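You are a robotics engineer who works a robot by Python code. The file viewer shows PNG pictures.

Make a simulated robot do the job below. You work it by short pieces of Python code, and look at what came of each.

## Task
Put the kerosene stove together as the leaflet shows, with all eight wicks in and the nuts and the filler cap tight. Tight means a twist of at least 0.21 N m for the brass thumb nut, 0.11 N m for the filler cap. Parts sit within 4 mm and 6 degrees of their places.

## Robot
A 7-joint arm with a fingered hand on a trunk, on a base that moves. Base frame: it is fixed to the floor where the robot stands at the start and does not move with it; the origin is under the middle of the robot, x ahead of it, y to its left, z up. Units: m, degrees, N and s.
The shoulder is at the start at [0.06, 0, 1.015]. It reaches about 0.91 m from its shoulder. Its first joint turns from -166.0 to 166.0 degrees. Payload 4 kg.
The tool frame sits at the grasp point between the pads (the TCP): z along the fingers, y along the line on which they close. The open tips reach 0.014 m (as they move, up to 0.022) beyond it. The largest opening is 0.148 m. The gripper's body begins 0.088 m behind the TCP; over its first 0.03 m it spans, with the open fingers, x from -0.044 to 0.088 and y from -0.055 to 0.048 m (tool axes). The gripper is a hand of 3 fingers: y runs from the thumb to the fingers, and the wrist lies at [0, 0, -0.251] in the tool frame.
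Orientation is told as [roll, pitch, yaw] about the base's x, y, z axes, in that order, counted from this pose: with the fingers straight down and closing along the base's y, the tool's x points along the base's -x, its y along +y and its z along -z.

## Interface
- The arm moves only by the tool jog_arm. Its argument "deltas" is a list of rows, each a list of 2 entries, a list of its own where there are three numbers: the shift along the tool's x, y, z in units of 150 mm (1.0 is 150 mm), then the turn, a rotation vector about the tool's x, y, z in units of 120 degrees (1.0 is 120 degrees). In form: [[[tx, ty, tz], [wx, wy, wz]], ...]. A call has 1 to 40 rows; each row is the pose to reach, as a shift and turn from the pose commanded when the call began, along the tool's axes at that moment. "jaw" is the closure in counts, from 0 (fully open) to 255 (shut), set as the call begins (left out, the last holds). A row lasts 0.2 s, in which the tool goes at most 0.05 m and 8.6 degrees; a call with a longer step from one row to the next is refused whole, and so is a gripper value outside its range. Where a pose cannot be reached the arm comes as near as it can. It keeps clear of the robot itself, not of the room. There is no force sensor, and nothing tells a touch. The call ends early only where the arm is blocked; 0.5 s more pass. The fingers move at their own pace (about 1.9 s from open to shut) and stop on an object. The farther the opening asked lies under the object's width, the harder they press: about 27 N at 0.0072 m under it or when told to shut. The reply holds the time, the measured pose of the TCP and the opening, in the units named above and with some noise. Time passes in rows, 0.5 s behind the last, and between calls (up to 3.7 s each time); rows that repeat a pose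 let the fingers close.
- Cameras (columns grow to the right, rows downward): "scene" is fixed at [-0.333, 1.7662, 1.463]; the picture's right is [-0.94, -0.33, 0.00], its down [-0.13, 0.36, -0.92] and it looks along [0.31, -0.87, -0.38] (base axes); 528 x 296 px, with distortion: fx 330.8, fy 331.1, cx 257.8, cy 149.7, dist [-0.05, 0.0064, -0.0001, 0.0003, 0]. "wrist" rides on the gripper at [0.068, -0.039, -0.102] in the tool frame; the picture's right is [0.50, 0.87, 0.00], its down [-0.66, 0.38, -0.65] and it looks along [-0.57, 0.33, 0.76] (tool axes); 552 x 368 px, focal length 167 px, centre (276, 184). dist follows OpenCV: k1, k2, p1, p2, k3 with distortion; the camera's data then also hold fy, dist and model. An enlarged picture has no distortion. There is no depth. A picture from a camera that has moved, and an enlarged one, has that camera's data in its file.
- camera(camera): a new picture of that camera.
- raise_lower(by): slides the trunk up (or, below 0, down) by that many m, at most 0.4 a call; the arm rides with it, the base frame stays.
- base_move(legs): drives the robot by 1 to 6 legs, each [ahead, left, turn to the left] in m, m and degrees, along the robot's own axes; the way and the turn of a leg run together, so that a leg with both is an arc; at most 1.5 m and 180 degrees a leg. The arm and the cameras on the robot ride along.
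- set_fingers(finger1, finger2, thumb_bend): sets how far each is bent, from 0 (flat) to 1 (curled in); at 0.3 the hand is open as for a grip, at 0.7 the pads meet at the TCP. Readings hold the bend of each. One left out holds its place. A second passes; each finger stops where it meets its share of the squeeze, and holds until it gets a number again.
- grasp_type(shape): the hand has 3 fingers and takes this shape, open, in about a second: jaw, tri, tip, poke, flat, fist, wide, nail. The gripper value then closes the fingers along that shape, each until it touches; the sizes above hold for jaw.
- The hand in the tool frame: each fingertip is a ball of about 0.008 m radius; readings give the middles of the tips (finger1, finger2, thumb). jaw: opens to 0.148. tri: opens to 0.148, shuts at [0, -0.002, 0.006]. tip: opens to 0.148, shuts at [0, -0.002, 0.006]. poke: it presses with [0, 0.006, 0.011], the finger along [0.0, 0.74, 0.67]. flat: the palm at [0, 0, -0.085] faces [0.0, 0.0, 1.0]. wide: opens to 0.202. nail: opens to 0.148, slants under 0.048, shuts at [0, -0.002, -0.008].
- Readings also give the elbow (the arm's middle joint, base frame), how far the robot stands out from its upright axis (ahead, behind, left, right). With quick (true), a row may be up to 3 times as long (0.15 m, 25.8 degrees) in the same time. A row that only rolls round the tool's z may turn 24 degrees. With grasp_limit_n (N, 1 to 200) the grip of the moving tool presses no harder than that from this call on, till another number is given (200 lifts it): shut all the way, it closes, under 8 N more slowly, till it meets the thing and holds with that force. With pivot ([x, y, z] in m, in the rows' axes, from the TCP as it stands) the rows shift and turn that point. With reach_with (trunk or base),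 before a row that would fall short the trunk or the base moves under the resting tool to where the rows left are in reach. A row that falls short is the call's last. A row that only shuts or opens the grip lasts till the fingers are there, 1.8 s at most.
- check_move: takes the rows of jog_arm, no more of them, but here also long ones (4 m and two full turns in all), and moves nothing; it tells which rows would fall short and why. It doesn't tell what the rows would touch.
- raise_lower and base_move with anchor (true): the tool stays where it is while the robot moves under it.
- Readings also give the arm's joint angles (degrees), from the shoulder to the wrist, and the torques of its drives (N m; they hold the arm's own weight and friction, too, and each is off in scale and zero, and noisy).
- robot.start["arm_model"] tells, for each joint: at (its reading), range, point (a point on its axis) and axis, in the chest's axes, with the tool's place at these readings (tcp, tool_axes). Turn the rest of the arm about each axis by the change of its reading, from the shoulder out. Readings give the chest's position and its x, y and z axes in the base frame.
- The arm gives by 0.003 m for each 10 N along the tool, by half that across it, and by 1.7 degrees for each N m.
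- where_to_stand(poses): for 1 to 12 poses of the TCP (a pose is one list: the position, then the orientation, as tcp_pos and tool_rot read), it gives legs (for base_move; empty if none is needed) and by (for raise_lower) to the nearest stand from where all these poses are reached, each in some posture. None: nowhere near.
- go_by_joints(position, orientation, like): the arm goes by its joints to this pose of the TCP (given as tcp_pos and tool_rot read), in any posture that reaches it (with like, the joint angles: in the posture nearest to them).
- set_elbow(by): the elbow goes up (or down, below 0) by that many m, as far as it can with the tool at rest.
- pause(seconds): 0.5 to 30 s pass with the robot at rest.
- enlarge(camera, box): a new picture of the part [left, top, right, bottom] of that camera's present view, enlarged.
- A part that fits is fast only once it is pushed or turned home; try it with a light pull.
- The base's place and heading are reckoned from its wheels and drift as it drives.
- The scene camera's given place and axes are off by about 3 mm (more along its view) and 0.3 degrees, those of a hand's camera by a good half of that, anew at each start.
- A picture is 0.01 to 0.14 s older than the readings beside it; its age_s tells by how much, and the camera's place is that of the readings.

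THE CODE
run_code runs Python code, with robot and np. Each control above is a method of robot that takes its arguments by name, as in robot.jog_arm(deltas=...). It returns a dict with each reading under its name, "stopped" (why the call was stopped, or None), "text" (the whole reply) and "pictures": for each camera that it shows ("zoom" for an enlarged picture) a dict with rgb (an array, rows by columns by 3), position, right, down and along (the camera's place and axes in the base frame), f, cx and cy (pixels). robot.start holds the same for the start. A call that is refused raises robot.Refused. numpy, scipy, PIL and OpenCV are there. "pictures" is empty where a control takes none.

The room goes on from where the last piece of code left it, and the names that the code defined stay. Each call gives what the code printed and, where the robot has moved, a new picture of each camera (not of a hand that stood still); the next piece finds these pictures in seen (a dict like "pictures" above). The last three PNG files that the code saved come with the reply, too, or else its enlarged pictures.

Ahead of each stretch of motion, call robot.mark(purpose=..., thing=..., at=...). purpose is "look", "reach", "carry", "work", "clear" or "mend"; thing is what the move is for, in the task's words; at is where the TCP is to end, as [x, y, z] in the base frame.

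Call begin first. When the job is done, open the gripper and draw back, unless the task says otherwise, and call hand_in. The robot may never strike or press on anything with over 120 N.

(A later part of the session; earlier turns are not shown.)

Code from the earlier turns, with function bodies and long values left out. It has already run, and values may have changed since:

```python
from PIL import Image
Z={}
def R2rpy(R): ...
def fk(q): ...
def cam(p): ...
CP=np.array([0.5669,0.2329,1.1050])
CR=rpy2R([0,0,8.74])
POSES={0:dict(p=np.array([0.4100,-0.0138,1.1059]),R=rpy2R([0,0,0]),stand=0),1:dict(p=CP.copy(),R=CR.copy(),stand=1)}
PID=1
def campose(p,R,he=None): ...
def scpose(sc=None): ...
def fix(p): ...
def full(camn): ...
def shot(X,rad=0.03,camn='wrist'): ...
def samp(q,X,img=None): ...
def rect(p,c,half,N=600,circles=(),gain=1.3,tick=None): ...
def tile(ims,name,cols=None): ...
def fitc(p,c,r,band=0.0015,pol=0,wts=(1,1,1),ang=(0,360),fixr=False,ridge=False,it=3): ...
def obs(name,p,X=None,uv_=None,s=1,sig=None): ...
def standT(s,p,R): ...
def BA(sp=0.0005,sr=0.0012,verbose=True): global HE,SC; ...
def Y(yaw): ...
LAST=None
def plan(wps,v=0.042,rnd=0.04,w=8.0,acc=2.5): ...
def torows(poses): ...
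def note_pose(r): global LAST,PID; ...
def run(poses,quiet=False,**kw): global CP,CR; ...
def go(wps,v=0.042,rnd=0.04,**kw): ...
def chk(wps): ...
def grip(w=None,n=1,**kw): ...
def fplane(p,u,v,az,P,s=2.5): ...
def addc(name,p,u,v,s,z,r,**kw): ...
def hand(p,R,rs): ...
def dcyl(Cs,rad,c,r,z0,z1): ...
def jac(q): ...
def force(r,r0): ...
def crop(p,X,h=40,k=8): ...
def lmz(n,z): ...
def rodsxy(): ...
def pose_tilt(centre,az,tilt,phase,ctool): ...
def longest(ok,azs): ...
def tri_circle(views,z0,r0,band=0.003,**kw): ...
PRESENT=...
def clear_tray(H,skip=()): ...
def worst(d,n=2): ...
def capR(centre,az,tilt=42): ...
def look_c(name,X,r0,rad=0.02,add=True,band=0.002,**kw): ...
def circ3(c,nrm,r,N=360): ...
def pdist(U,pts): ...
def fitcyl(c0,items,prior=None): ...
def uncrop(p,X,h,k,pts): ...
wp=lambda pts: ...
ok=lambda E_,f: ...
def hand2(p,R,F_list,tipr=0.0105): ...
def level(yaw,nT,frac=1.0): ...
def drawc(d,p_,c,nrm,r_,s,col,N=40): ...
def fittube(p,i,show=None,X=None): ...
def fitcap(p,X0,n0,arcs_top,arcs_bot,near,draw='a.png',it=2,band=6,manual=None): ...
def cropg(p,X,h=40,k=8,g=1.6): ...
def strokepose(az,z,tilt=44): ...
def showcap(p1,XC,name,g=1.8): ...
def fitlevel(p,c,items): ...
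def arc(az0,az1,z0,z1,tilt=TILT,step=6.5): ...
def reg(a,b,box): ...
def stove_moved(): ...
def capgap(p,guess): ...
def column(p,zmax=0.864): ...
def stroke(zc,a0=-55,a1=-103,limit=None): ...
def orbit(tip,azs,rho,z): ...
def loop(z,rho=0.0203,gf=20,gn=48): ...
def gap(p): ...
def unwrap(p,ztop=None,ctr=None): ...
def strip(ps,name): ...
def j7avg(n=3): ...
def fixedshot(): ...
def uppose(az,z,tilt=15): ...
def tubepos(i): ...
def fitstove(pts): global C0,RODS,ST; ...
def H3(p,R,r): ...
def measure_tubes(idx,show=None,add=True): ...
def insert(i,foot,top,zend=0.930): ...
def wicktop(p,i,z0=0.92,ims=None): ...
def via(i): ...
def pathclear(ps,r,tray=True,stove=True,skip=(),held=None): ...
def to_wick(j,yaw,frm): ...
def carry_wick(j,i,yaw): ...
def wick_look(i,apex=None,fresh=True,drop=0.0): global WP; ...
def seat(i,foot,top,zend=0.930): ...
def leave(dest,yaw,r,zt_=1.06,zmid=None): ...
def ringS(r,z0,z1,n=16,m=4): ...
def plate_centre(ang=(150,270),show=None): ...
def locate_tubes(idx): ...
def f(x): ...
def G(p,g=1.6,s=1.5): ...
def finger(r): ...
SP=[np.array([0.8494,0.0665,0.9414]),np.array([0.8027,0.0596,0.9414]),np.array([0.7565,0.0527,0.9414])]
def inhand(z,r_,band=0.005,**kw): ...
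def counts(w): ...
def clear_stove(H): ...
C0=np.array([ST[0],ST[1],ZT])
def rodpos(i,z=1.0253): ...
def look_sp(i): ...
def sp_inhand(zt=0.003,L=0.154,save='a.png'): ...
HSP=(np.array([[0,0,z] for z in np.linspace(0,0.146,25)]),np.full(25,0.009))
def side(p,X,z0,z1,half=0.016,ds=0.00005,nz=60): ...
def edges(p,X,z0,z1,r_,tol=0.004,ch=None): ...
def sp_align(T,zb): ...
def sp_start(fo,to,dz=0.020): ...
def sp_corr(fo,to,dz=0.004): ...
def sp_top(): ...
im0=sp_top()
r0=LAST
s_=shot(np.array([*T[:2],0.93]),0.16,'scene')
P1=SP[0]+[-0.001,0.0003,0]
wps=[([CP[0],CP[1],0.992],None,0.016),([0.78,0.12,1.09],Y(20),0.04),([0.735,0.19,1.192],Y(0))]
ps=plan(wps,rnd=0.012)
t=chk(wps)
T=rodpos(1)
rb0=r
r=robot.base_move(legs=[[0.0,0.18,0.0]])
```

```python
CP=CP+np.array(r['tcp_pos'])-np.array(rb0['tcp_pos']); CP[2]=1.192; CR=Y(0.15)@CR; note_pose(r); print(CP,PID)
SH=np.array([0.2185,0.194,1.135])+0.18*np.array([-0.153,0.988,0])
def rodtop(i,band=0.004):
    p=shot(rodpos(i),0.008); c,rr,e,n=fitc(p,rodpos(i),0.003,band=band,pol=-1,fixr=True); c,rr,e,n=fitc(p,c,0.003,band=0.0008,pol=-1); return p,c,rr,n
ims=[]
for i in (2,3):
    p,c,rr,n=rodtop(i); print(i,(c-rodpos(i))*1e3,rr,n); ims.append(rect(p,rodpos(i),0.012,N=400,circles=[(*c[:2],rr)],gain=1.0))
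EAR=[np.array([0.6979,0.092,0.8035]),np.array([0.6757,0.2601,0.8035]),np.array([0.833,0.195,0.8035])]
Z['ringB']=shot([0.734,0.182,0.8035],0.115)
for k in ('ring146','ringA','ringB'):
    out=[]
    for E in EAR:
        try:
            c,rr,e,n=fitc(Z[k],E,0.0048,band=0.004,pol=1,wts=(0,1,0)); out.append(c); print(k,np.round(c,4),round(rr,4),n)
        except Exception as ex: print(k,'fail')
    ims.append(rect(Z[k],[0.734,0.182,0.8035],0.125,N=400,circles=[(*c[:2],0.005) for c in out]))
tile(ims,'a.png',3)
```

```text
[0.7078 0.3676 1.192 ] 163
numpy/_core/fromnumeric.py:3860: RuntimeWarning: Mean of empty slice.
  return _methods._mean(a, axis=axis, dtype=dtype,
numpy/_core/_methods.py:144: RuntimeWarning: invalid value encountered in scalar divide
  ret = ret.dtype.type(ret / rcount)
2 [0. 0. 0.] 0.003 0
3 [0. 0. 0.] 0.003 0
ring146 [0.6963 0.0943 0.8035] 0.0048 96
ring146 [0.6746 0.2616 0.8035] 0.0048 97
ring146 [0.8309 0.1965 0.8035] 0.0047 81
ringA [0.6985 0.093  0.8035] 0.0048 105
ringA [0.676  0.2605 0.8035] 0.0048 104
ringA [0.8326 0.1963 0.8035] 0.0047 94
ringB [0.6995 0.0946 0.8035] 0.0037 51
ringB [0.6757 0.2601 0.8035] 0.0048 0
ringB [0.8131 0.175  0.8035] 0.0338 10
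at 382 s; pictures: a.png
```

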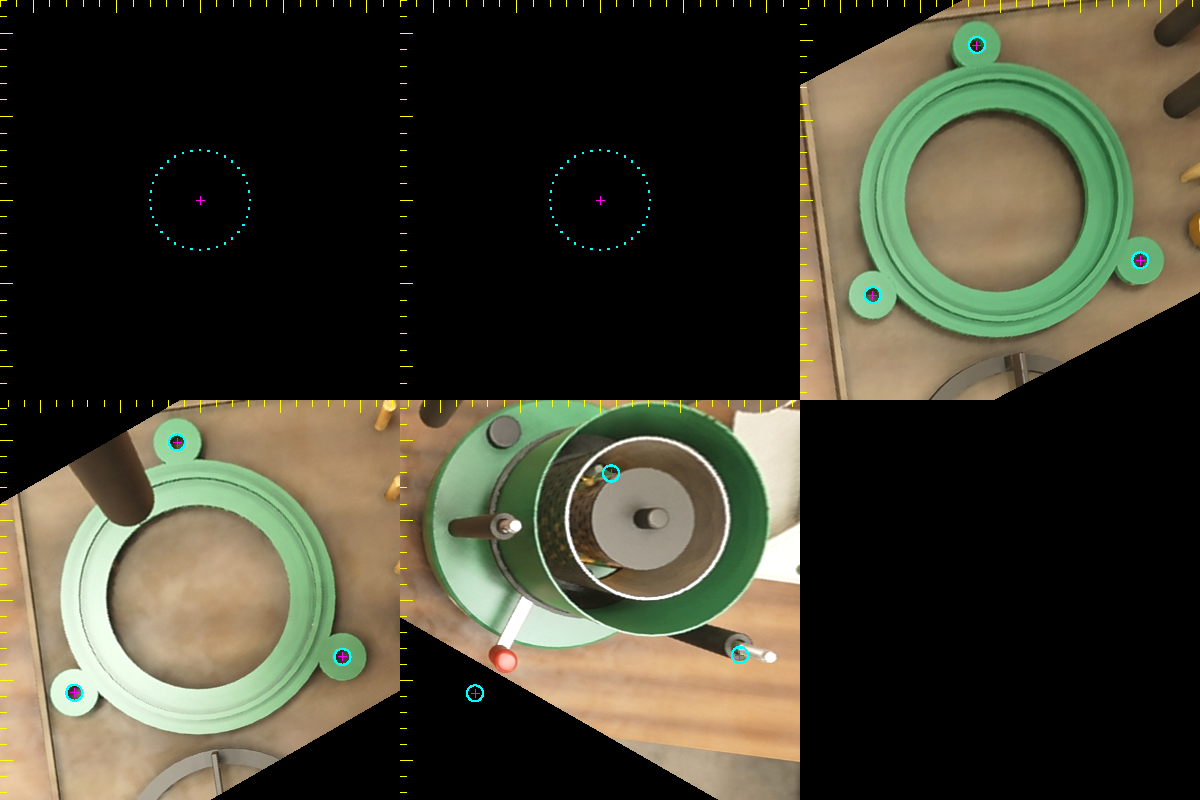

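```python
CR=Y(0.15); POSES[PID]['R']=CR.copy()
ims=[]; Pm=[];Pt=[]
for i in (2,3):
    p,c,rr,n=rodtop(i); print(i,(c-rodpos(i))*1e3,rr,n); ims.append(rect(p,rodpos(i),0.012,N=400,circles=[(*c[:2],rr)],gain=1.0)); Pm.append(c);Pt.append(rodpos(i))
for E in EAR:
    p=shot(E,0.015)
    try:
        c,rr,e,n=fitc(p,E,0.0048,band=0.004,pol=1,wts=(0,1,0)); print(np.round(c,4),round(rr,4),n); ims.append(rect(p,E,0.02,N=400,circles=[(*c[:2],rr)]))
    except Exception as ex: print('fail')
p=shot(np.array([0.6477,0.5172,0.993]),0.08)
print('sleeve',fitc(p,[0.6475,0.5165,0.9935],0.0532,band=0.004,pol=1,ridge=True))
tile(ims,'a.png',3)
```

```text
2 [ 0.6714 -1.4636  0.    ] 0.0030220066770922545 120
3 [ 0.7085 -1.0318  0.    ] 0.0030882707575072463 108
[-9.5485 -6.1826  0.8035] 12.0235 0
[0.6766 0.2596 0.8035] 0.005 120
[0.8332 0.1951 0.8035] 0.0049 115
sleeve (array([0.6486, 0.5152, 0.9935]), np.float64(0.05327716680966374), 0.10270247942764654, 120)
at 382 s; pictures: a.png
```

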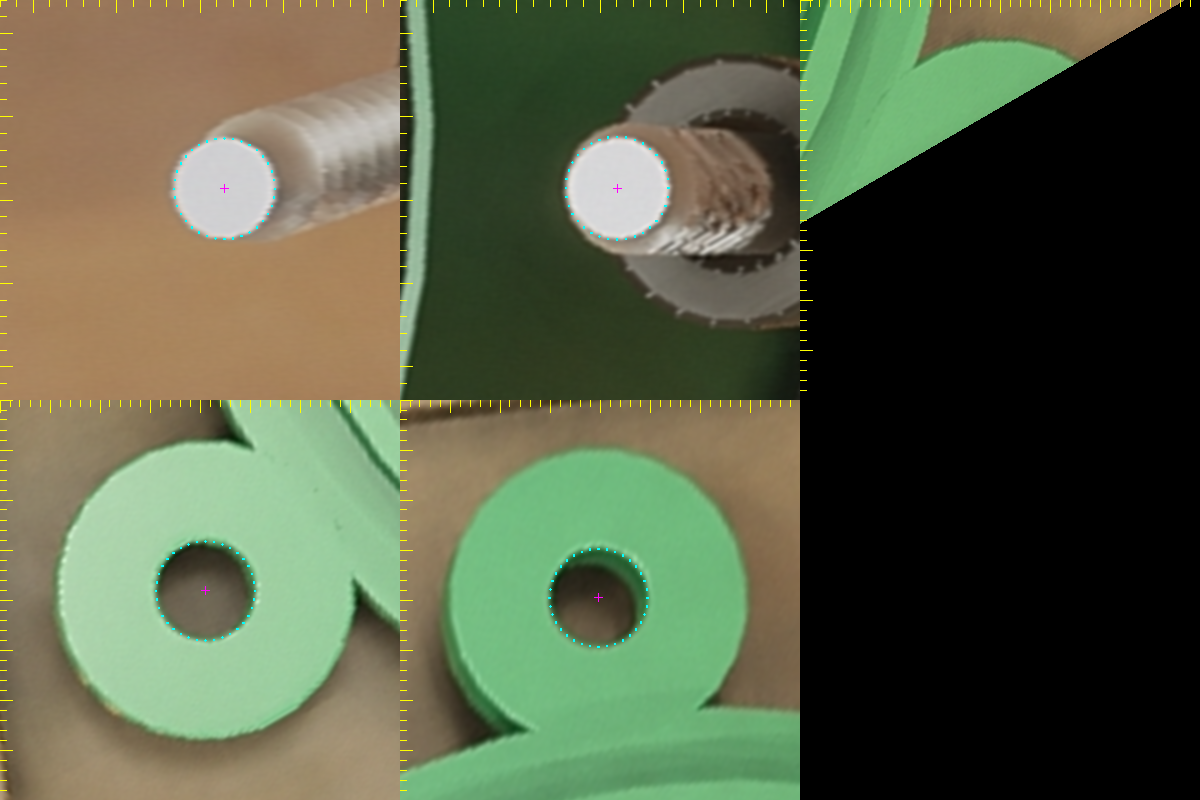

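```python
CP=CP-np.array([0.0007,-0.0011,0]); POSES[PID]['p']=CP.copy()
wps=[([T[0]-0.0005,T[1]-0.0005,1.194],Y(-2.4),0.035),([T[0]-0.0005,T[1]-0.0005,1.183],None,0.008)]
ps=plan(wps,rnd=0.008); print(len(ps),[pathclear(ps[i:i+2],0.015,held=HSP)[0] for i in range(len(ps)-1)]); t=chk(wps); print(t)
assert 'every row' in t
r=run(ps); print(r['fingertips'])
fo,to=sp_align(T,CP[2]-0.1505)
```

```text
9 [56.6, 43.4, 39.1, 37.7, 16.3, 10.9, 3.6, 1.0]
every row is in reach
fingertips at the last pose, as now bent (base frame): [[0.724, 0.569, 1.178], [0.749, 0.569, 1.178], [0.734, 0.55, 1.178]]
pid 164 rows 9 t 384.4 CP [0.7339 0.5618 1.183 ] err [ 1.5 -0.2 -0.1] [-0.4  0.1  0.4] w 0.0119 q [3.7, 49.0, 45.2, 37.1, -33.4, 102.0, -57.0] tq [0.19, -12.65, 3.4, -6.65, 0.17, 0.11, 0.1] trunk 0.019
[[0.011, 0.0063, 0.0044], [-0.0127, 0.0084, 0.0053], [-0.0003, -0.0116, 0.0059]]
rod -0.90 (w 7.9) foot -0.98 (w 17.8) top -0.28 (w 17.7) dir [ 0.46 -0.89]
rod -0.15 (w 7.7) foot -1.81 (w 17.4) top -3.63 (w 17.4) dir [-0.75 -0.66]
foot-rod [1.4582 0.8545] top-rod [3.5952 1.1918]
at 384 s; pictures: scene, wrist, a.png
```

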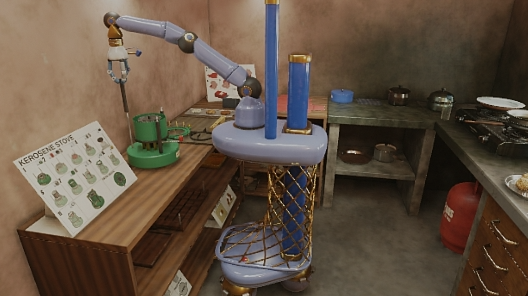

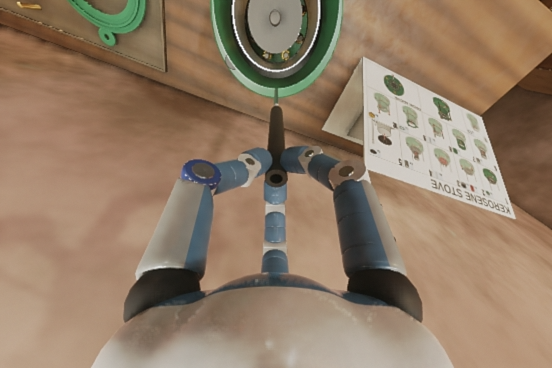

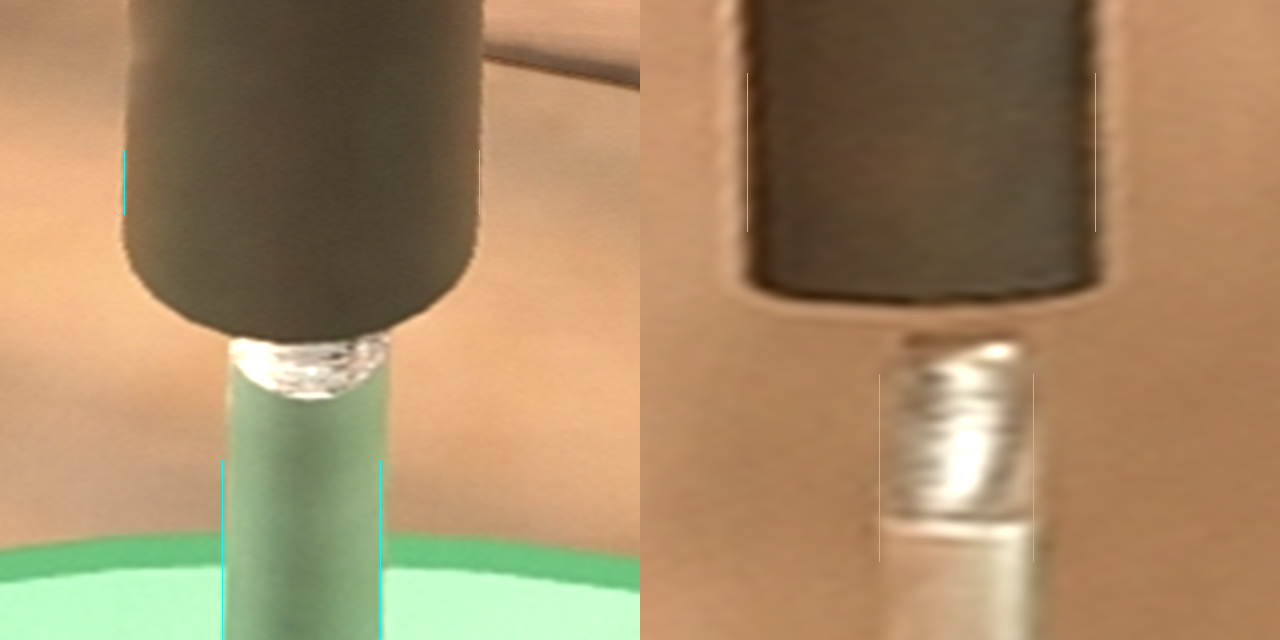

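```python
r=sp_corr(np.array([0.0014,0.0011]),np.array([0.0035,0.0015]),0.001); print(r['fingertips'])
fo,to=sp_align(T,CP[2]-0.1515)
```

```text
pid 165 rows 3 t 385.5 CP [0.7304 0.5603 1.182 ] err [ 0.1  1.6 -0.7] [-0.3 -0.  -0.1] w 0.0121 q [5.9, 46.7, 45.8, 42.4, -32.5, 98.9, -55.3] tq [0.16, -12.82, 3.6, -6.95, 0.18, 0.07, 0.09] trunk 0.019
[[0.0107, 0.0083, 0.0048], [-0.014, 0.008, 0.005], [0.0008, -0.0109, 0.0054]]
rod -0.53 (w 8.0) foot 0.17 (w 18.2) top -0.70 (w 18.3) dir [ 0.46 -0.89]
rod 0.85 (w 7.2) foot 0.67 (w 17.4) top -0.25 (w 17.3) dir [-0.75 -0.66]
foot-rod [ 0.6381 -0.4509] top-rod [0.8883 0.6551]
at 386 s; pictures: scene, wrist, a.png
```

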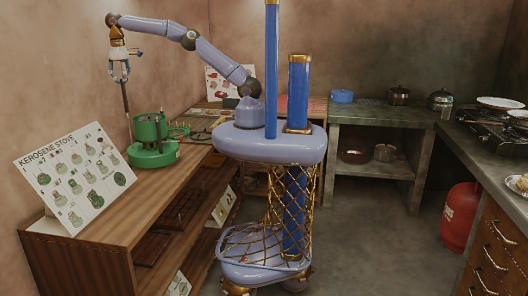

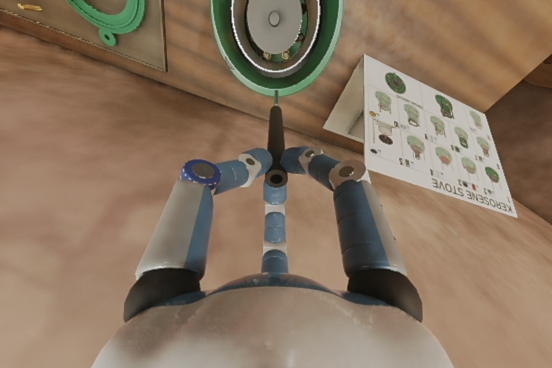

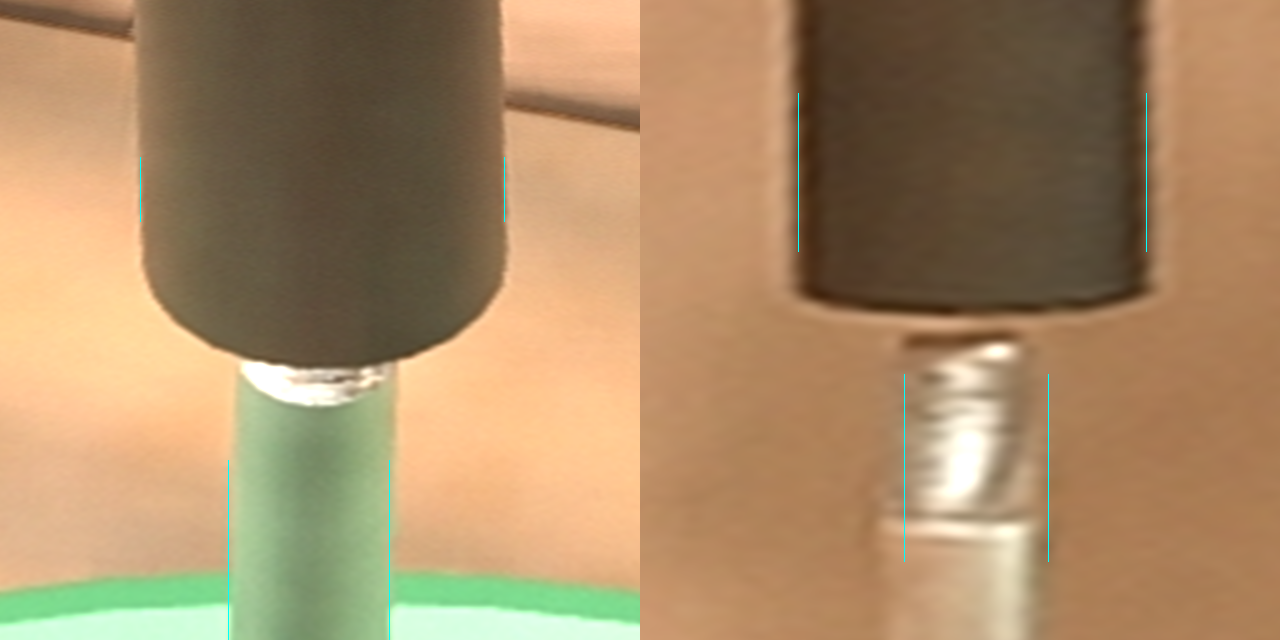

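```python
im0=sp_top(); r0=LAST
r=go([([CP[0]+0.0003,CP[1]+0.0005,CP[2]-0.002],None,0.002),([CP[0]+0.0003,CP[1]+0.0005,CP[2]-0.035],None,0.006)],rnd=0.001); print(force(r,r0),r['fingertips'])
tile([im0,sp_top()],'b.png')
s_=shot(T+[0,0,-0.02],0.02,'scene'); cropg(s_,T+[0,0,-0.02],50,8,1.5).save('a.png')
```

```text
!! clock: 387.8
tcp_pos: [0.7313, 0.5606, 1.1524]
tool_rot: [0.1, -0.9, -2.6]
width: 0.0143
shape: wide
bend: [0.68, 0.66, 0.67]
fingertips: [[0.0101, 0.006, 0.0047], [-0.014, 0.008, 0.005], [0.0008, -0.0109, 0.0054]]
joint angles: [9.6, 46.4, 48.6, 50.7, -33.5, 92.9, -52.7]
joint torques: [0.23, -8.2, 2.49, -3.01, 0.18, 0.22, 0.06]
elbow: [0.4536, 0.3928, 1.3503]
joints allow a turn about the tool's z of: [240.0, -130.0]
trunk travel left (down, up): [-0.571, 0.019]
robot x, y, heading: [0.1334, 0.3651, 8.8]
stands out: [0.681, 0.328, 0.335, 0.299]
chest position: [0.1323, 0.3606, 1.1364]
chest axes: [[0.988, 0.1545, 0.0008], [-0.1545, 0.988, 0.0], [-0.0008, -0.0001, 1.0]]
Traceback (most recent call last):
  File "code147", line 2, in <module>
    r=go([([CP[0]+0.0003,CP[1]+0.0005,CP[2]-0.002],None,0.002),([CP[0]+0.0003,CP[1]+0.0005,CP[2]-0.035],None,0.006)],rnd=0.001); print(force(r,r0),r['fingertips'])
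  File "code16", line 52, in go
    def go(wps,v=0.042,rnd=0.04,**kw): return run(plan(wps,v,rnd),**kw)
                                              ~~~^^^^^^^^^^^^^^^^^^^^^^
  File "code16", line 49, in run
    print('!!',r['text']); raise RuntimeError('stopped or off: %s %s'%(r['stopped'],err))
                           ^^^^^^^^^^^^^^^^^^^^^^^^^^^^^^^^^^^^^^^^^^^^^^^^^^^^^^^^^^^^^^
RuntimeError: stopped or off: None [ 0.0006 -0.0002  0.0054]
at 388 s; pictures: scene, wrist, 631_zoom.png
```

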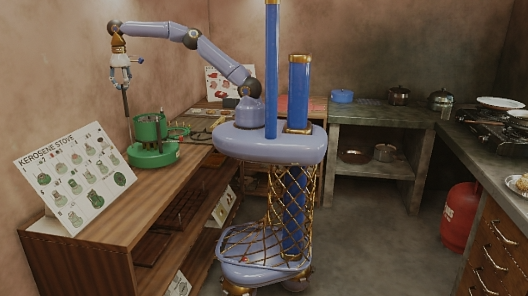

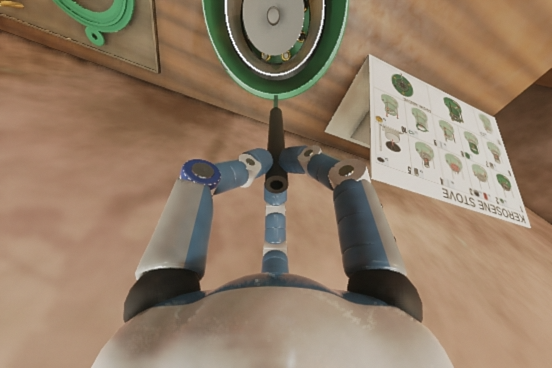

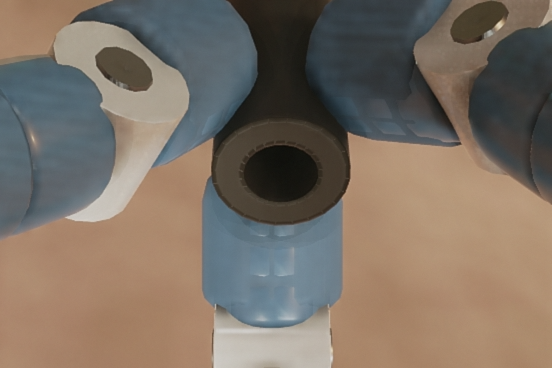

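```python
print(force(LAST,r0))
tile([im0,sp_top()],'b.png')
pw=shot(np.array([[*T[:2],0.93],[*T[:2],1.08],[T[0]+0.012,T[1]-0.012,1.03],[T[0]-0.012,T[1]+0.012,1.03]])); ps_=shot(T+[0,0,-0.01],0.03,'scene')
def sideviews(z0=0.975,z1=1.04,name='a.png'):
    pw=shot(np.array([[*T[:2],0.93],[*T[:2],1.08],[T[0]+0.012,T[1]-0.012,1.03],[T[0]-0.012,T[1]+0.012,1.03]])); ps_=shot(T+[0,0,-0.01],0.03,'scene'); ims=[]
    for p_,a,b in ((pw,0.91,1.07),(ps_,z0,z1)):
        I,s,z,e=side(p_,T,a,b,nz=650); ims.append(Image.fromarray(np.clip(I*1.6,0,255).astype(np.uint8))); print(e)
    tile(ims,name)
sideviews()
```

```text
[ 0.4988  0.19   10.3212]
[ 0.4539 -0.8911]
[-0.7482 -0.6635]
at 388 s; pictures: b.png, a.png
```

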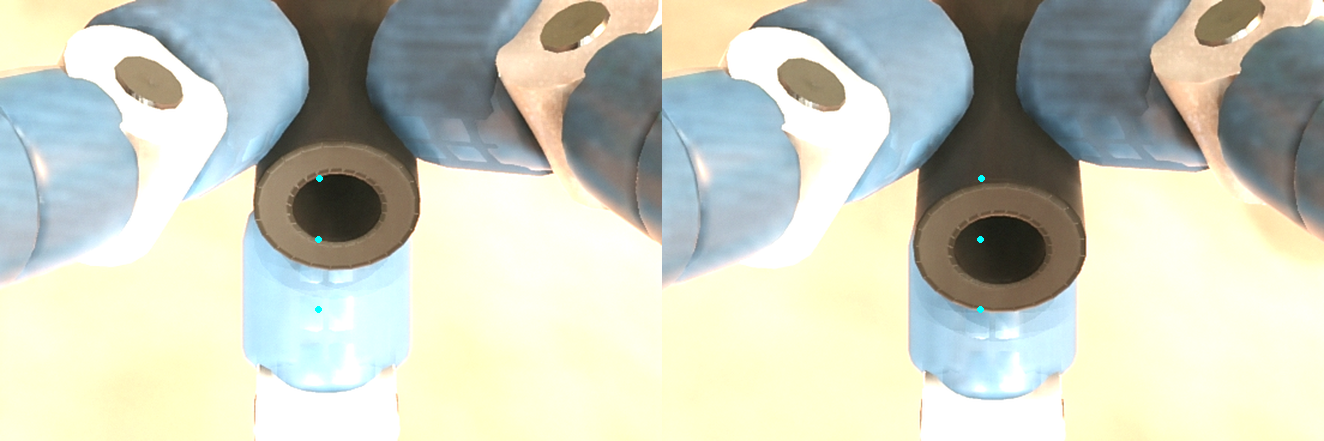

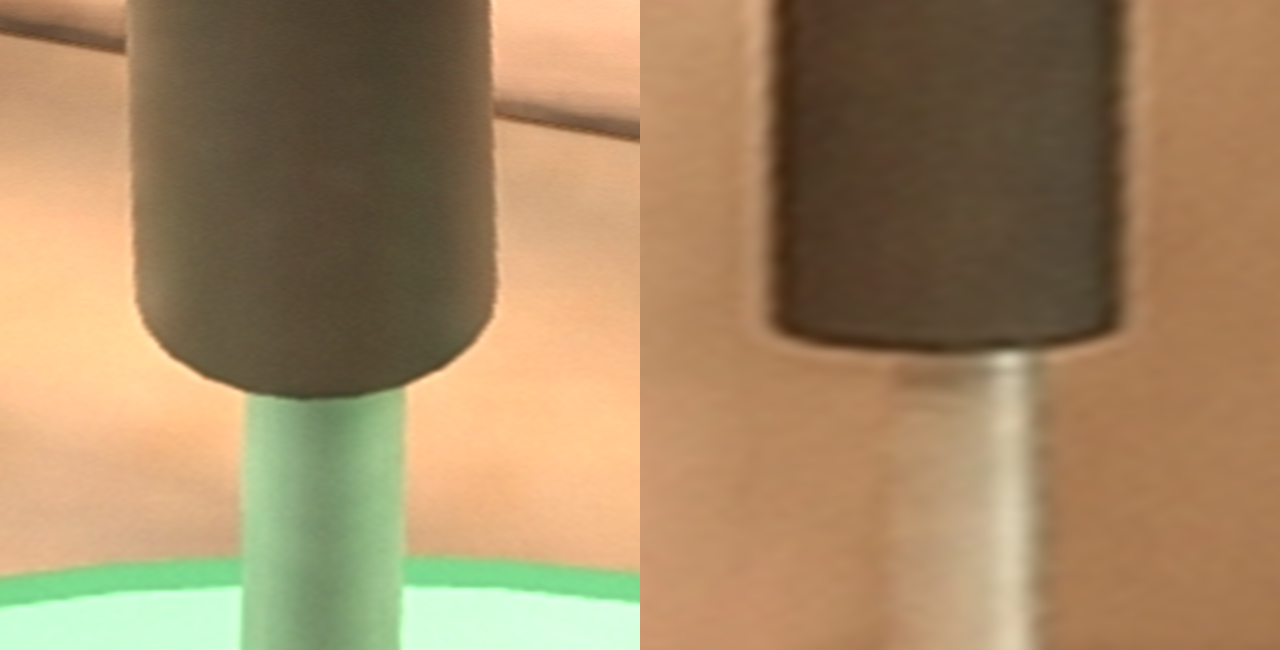

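```python
robot.mark(purpose='mend',thing='spacer tube',at=[float(T[0]),float(T[1]),1.002])
r=go([([CP[0]-0.0005,CP[1]-0.0007,CP[2]+0.0075],None,0.004)]); print(force(r,r0))
sideviews()
```

```text
pid 167 rows 4 t 389.1 CP [0.7302 0.5601 1.1545] err [ 0.9  0.3 -0.5] [-0.3 -0.1 -0.1] w 0.0131 q [9.3, 46.5, 48.4, 50.0, -33.5, 93.7, -52.9] tq [-0.28, -12.74, 3.83, -7.22, 0.15, 0.11, 0.04] trunk 0.019
[ 0.1335 -0.0569 -0.5027]
[ 0.458  -0.8889]
[-0.7482 -0.6635]
at 389 s; pictures: scene, wrist, a.png
```

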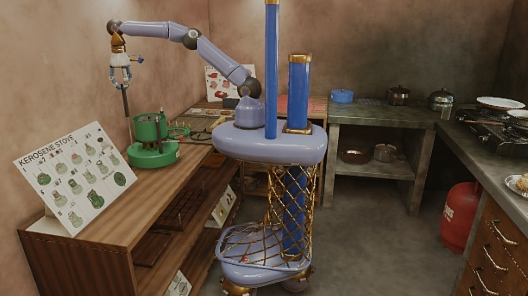

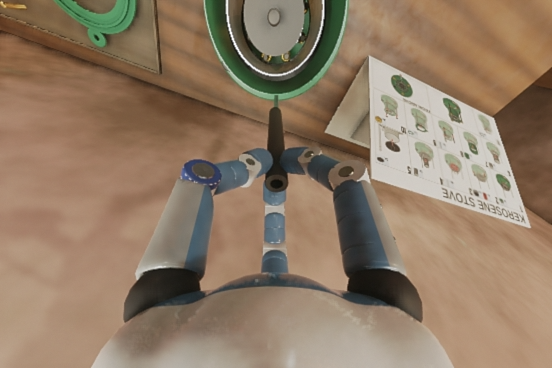

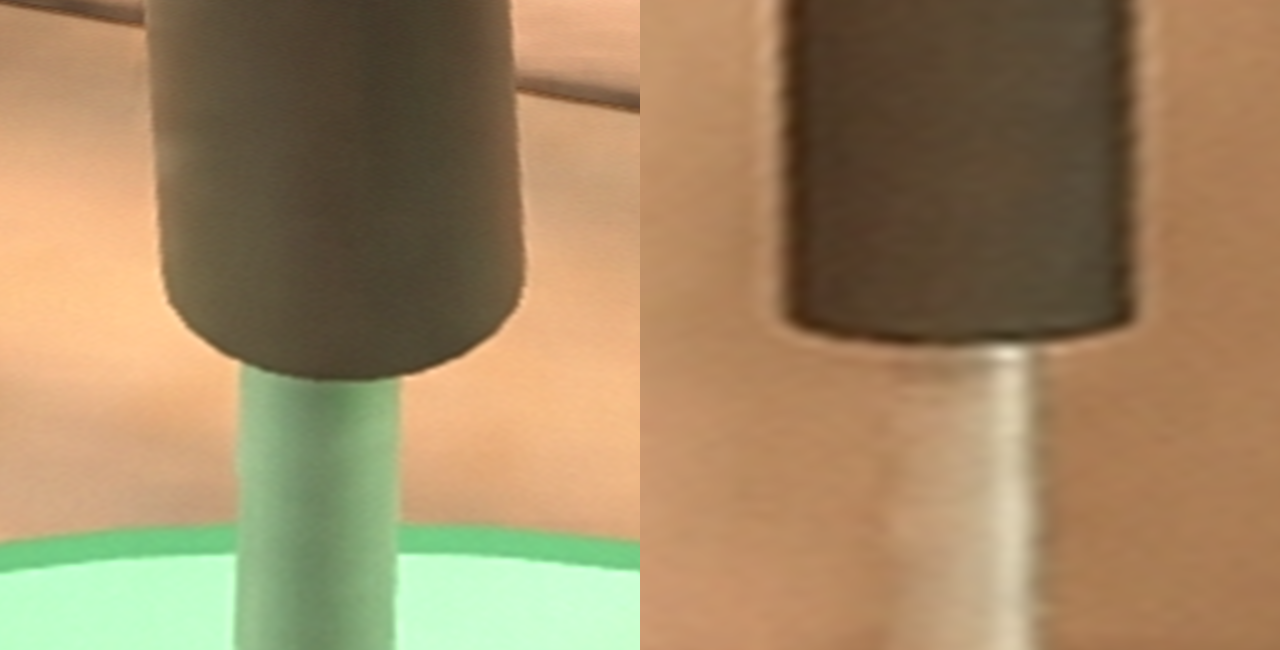

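```python
r=sp_corr(np.array([0.0008,-0.0009]),np.array([-0.0006,0.0007]),-0.0005)
sideviews()
```

```text
pid 168 rows 1 t 389.8 CP [0.7308 0.5594 1.155 ] err [0.8 0.4 0.6] [-0.2  0.2 -0.1] w 0.0131 q [9.4, 47.1, 48.6, 48.7, -32.9, 94.6, -53.5] tq [-0.02, -12.22, 4.03, -7.03, 0.21, 0.1, 0.07] trunk 0.019
[ 0.4819 -0.8762]
[-0.7482 -0.6635]
at 390 s; pictures: scene, wrist, a.png
```

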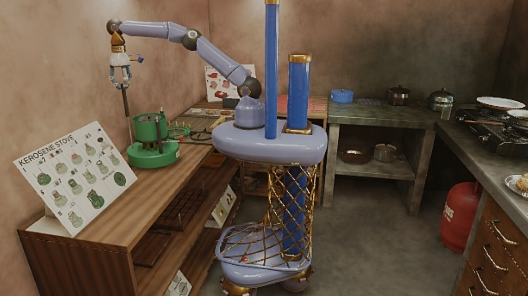

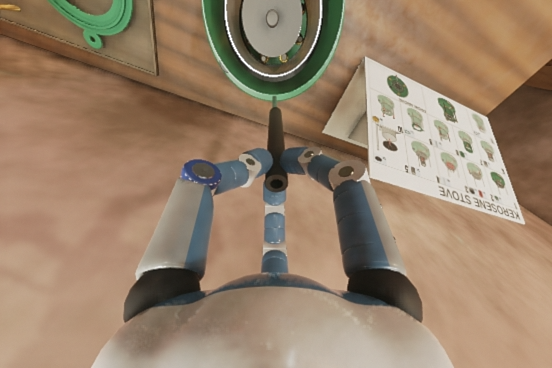

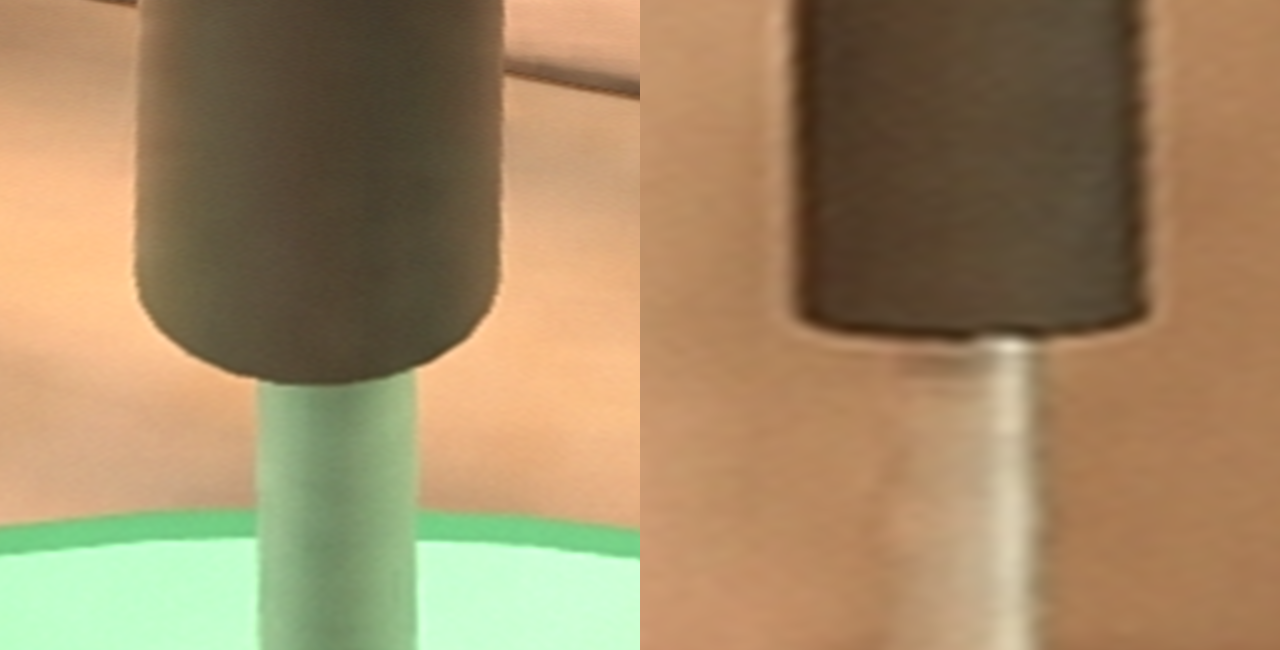

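```python
r0=LAST; x0=CP.copy()
r=run([(x0+np.array(d)*1e-3,CR) for d in ([0.4,-0.15,-0.5],[0.7,-0.3,-1.2],[0.9,-0.35,-2.0],[1.0,-0.4,-3.0],[1.0,-0.4,-4.5],[1.0,-0.4,-6.0])]); print(force(r,r0))
sideviews()
```

```text
pid 169 rows 6 t 391.5 CP [0.7318 0.559  1.149 ] err [ 0.7  0.1 -0.1] [-0.2  0.3 -0.1] w 0.0131 q [9.7, 47.2, 48.5, 49.6, -32.9, 93.7, -53.4] tq [0.06, -12.38, 3.89, -7.41, 0.19, 0.13, 0.01] trunk 0.019
[ 0.0062  0.1893 -0.5406]
[ 0.4906 -0.8714]
[-0.7482 -0.6635]
at 392 s; pictures: scene, wrist, a.png
```

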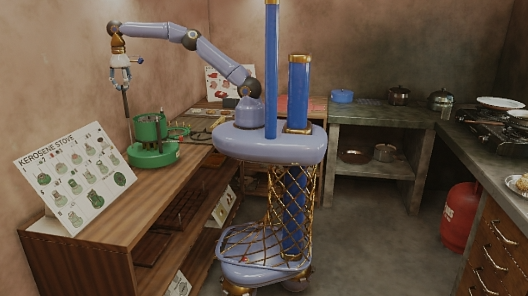

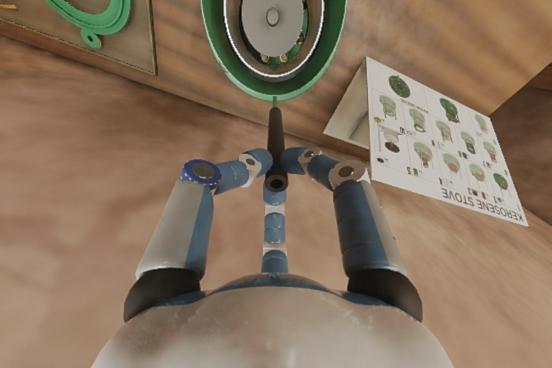

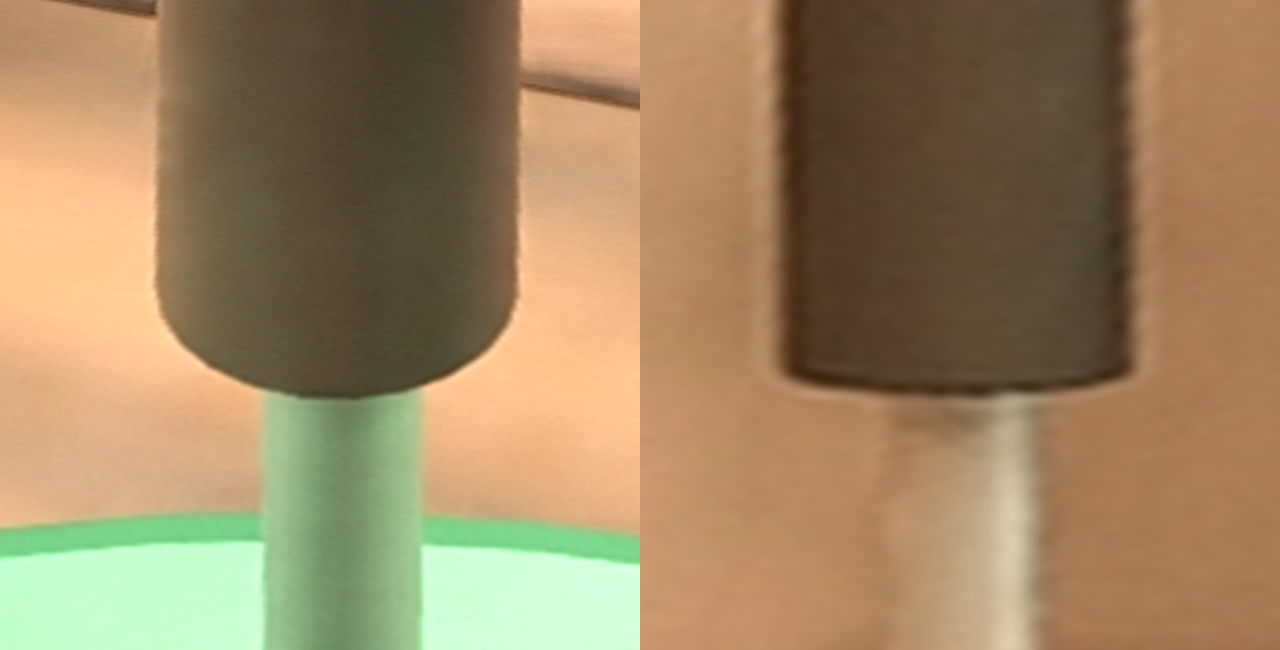

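```python
robot.mark(purpose='carry',thing='spacer tube',at=[float(CP[0]),float(CP[1]),1.003])
for z in (1.0,1.002,1.004,1.006):
    print(z,[round(clear_stove(hand2(np.array([CP[0]+0.0007,CP[1],z]),CR,[finger(a),finger(b),finger(c_)],0.0095))['drum']*1000,1) for a,b,c_ in ((0.012,0.016,0.012),(0.021,0.021,0.021))])
r0=LAST
r=go([([CP[0],CP[1],1.014],None,0.014),([CP[0],CP[1],1.0035],None,0.005)],rnd=0.001); print(force(r,r0),r['fingertips'])
tile([im0,sp_top()],'b.png')
s_=shot(np.array([*T[:2],0.93]),0.16,'scene'); G(s_,1.5,2.5).save('a.png')
```

```text
1.0 [np.float64(-0.7), np.float64(-2.5)]
1.002 [np.float64(0.1), np.float64(-2.0)]
1.004 [np.float64(1.0), np.float64(-1.3)]
1.006 [np.float64(1.9), np.float64(-0.6)]
pid 170 rows 14 t 394.8 CP [0.7318 0.559  1.0035] err [ 0.7  1.7 -1.4] [-0.2  0.3 -0.1] w 0.0132 q [13.5, 51.6, 44.4, 69.6, -34.7, 71.7, -48.7] tq [0.23, -12.97, 4.7, -7.43, 0.13, 0.13, 0.04] trunk 0.019
[-0.0203  0.0311 -1.5556] [[0.0108, 0.0074, 0.0049], [-0.014, 0.008, 0.005], [0.0008, -0.0109, 0.0054]]
at 395 s; pictures: scene, wrist, b.png, a.png
```

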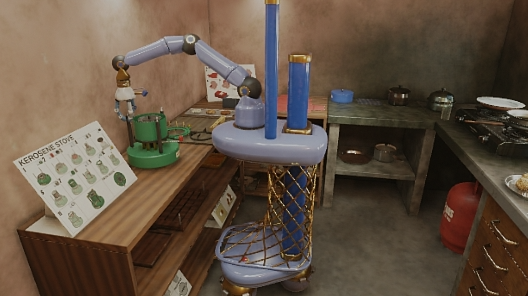

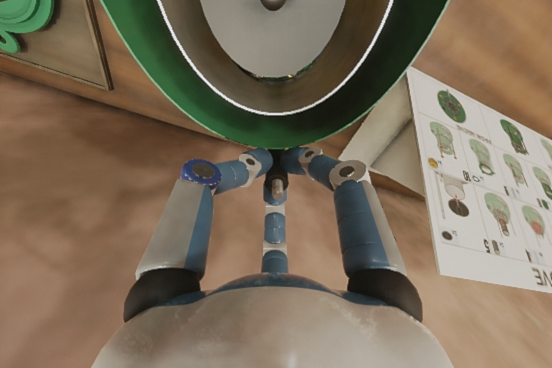

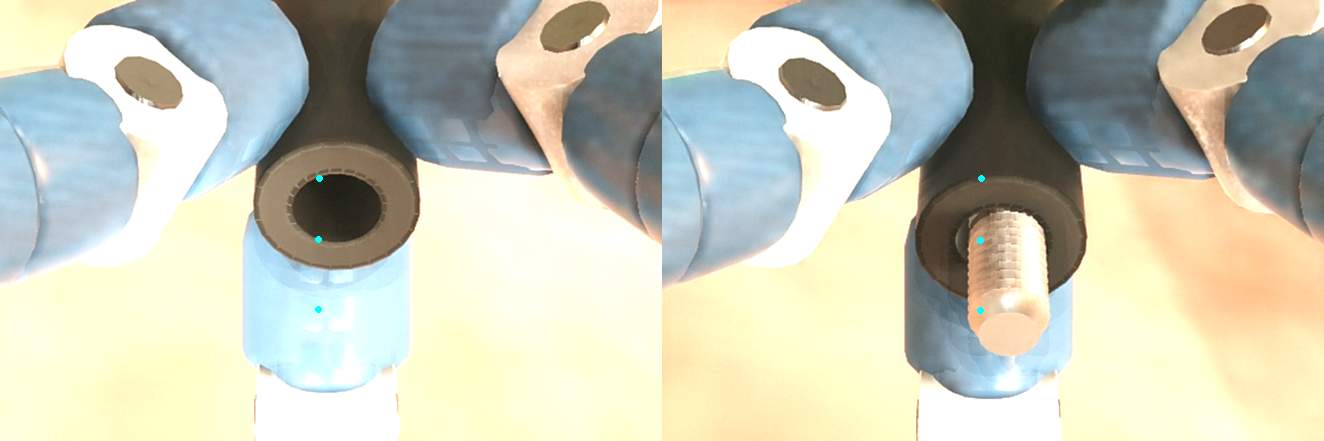

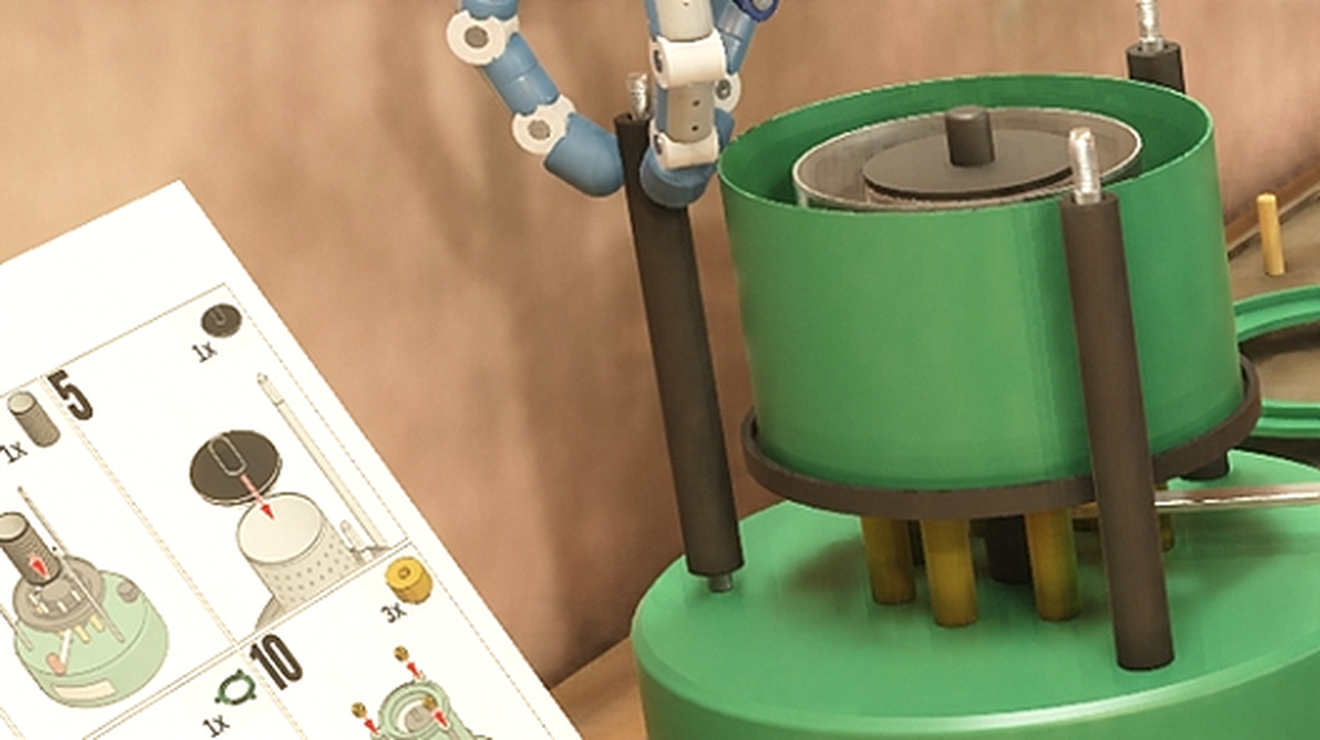

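```python
robot.mark(purpose='clear',thing='spacer tube',at=[float(T[0]),float(T[1]),1.055])
xy=CP[:2]+[0.002,0.001]
r=run([(np.array([*xy,1.006]),CR)]+[(np.array([*xy,1.010]),CR)]+[(np.array([*(xy+d),z]),CR) for d,z in (([0,0],1.022),([0,0],1.04),([-0.001,-0.004],1.055),([-0.002,-0.012],1.06))],w=0.03)
RC=np.array([0.7357,0.1833,0.8035]); PRESENT['ring']=(RC,0.085,0.808)
EAR=[np.array([0.6985,0.093,0.8035]),np.array([0.676,0.2605,0.8035]),np.array([0.8326,0.1963,0.8035])]
for i,E in enumerate(EAR): PRESENT['ear%d'%(i+1)]=(E,0.015,0.8035)
for yaw in (2,7,12):
    print(yaw,[worst(clear_tray(H3([*RC[:2],0.800],Y(yaw),rr_),skip=('ring',)),3) for rr_ in (0.092,0.103)])
s_=shot(RC,0.1,'scene'); G(s_,1.5,2.5).save('a.png')
s_=shot(np.array([*C0[:2],0.93]),0.17,'scene'); G(s_,1.5,2.5).save('b.png')
rect(Z['ringA'],RC,0.125,N=900).save('c.png')
```

```text
pid 171 rows 6 t 396.5 CP [0.7318 0.548  1.06  ] err [1.8 0.1 0.1] [-0.1  0.2 -0.1] w 0.0287 q [15.2, 48.3, 47.4, 65.9, -33.4, 78.7, -50.8] tq [-0.47, -11.94, 4.5, -7.88, 0.09, 0.22, 0.11] trunk 0.019
2 [[('ear2', np.float64(15.5)), ('ear3', np.float64(15.6)), ('ear1', np.float64(15.7))], [('ear2', np.float64(17.8)), ('ear3', np.float64(17.9)), ('ear1', np.float64(18.0))]]
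7 [[('trivet', np.float64(19.4)), ('ear2', np.float64(23.3)), ('ear3', np.float64(23.4))], [('peg3', np.float64(15.0)), ('trivet', np.float64(16.8)), ('nutC', np.float64(25.3))]]
12 [[('trivet', np.float64(13.2)), ('peg3', np.float64(26.1)), ('ear2', np.float64(31.0))], [('trivet', np.float64(10.6)), ('peg3', np.float64(15.4)), ('nutC', np.float64(31.7))]]
at 397 s; pictures: scene, wrist, a.png, b.png, c.png
```

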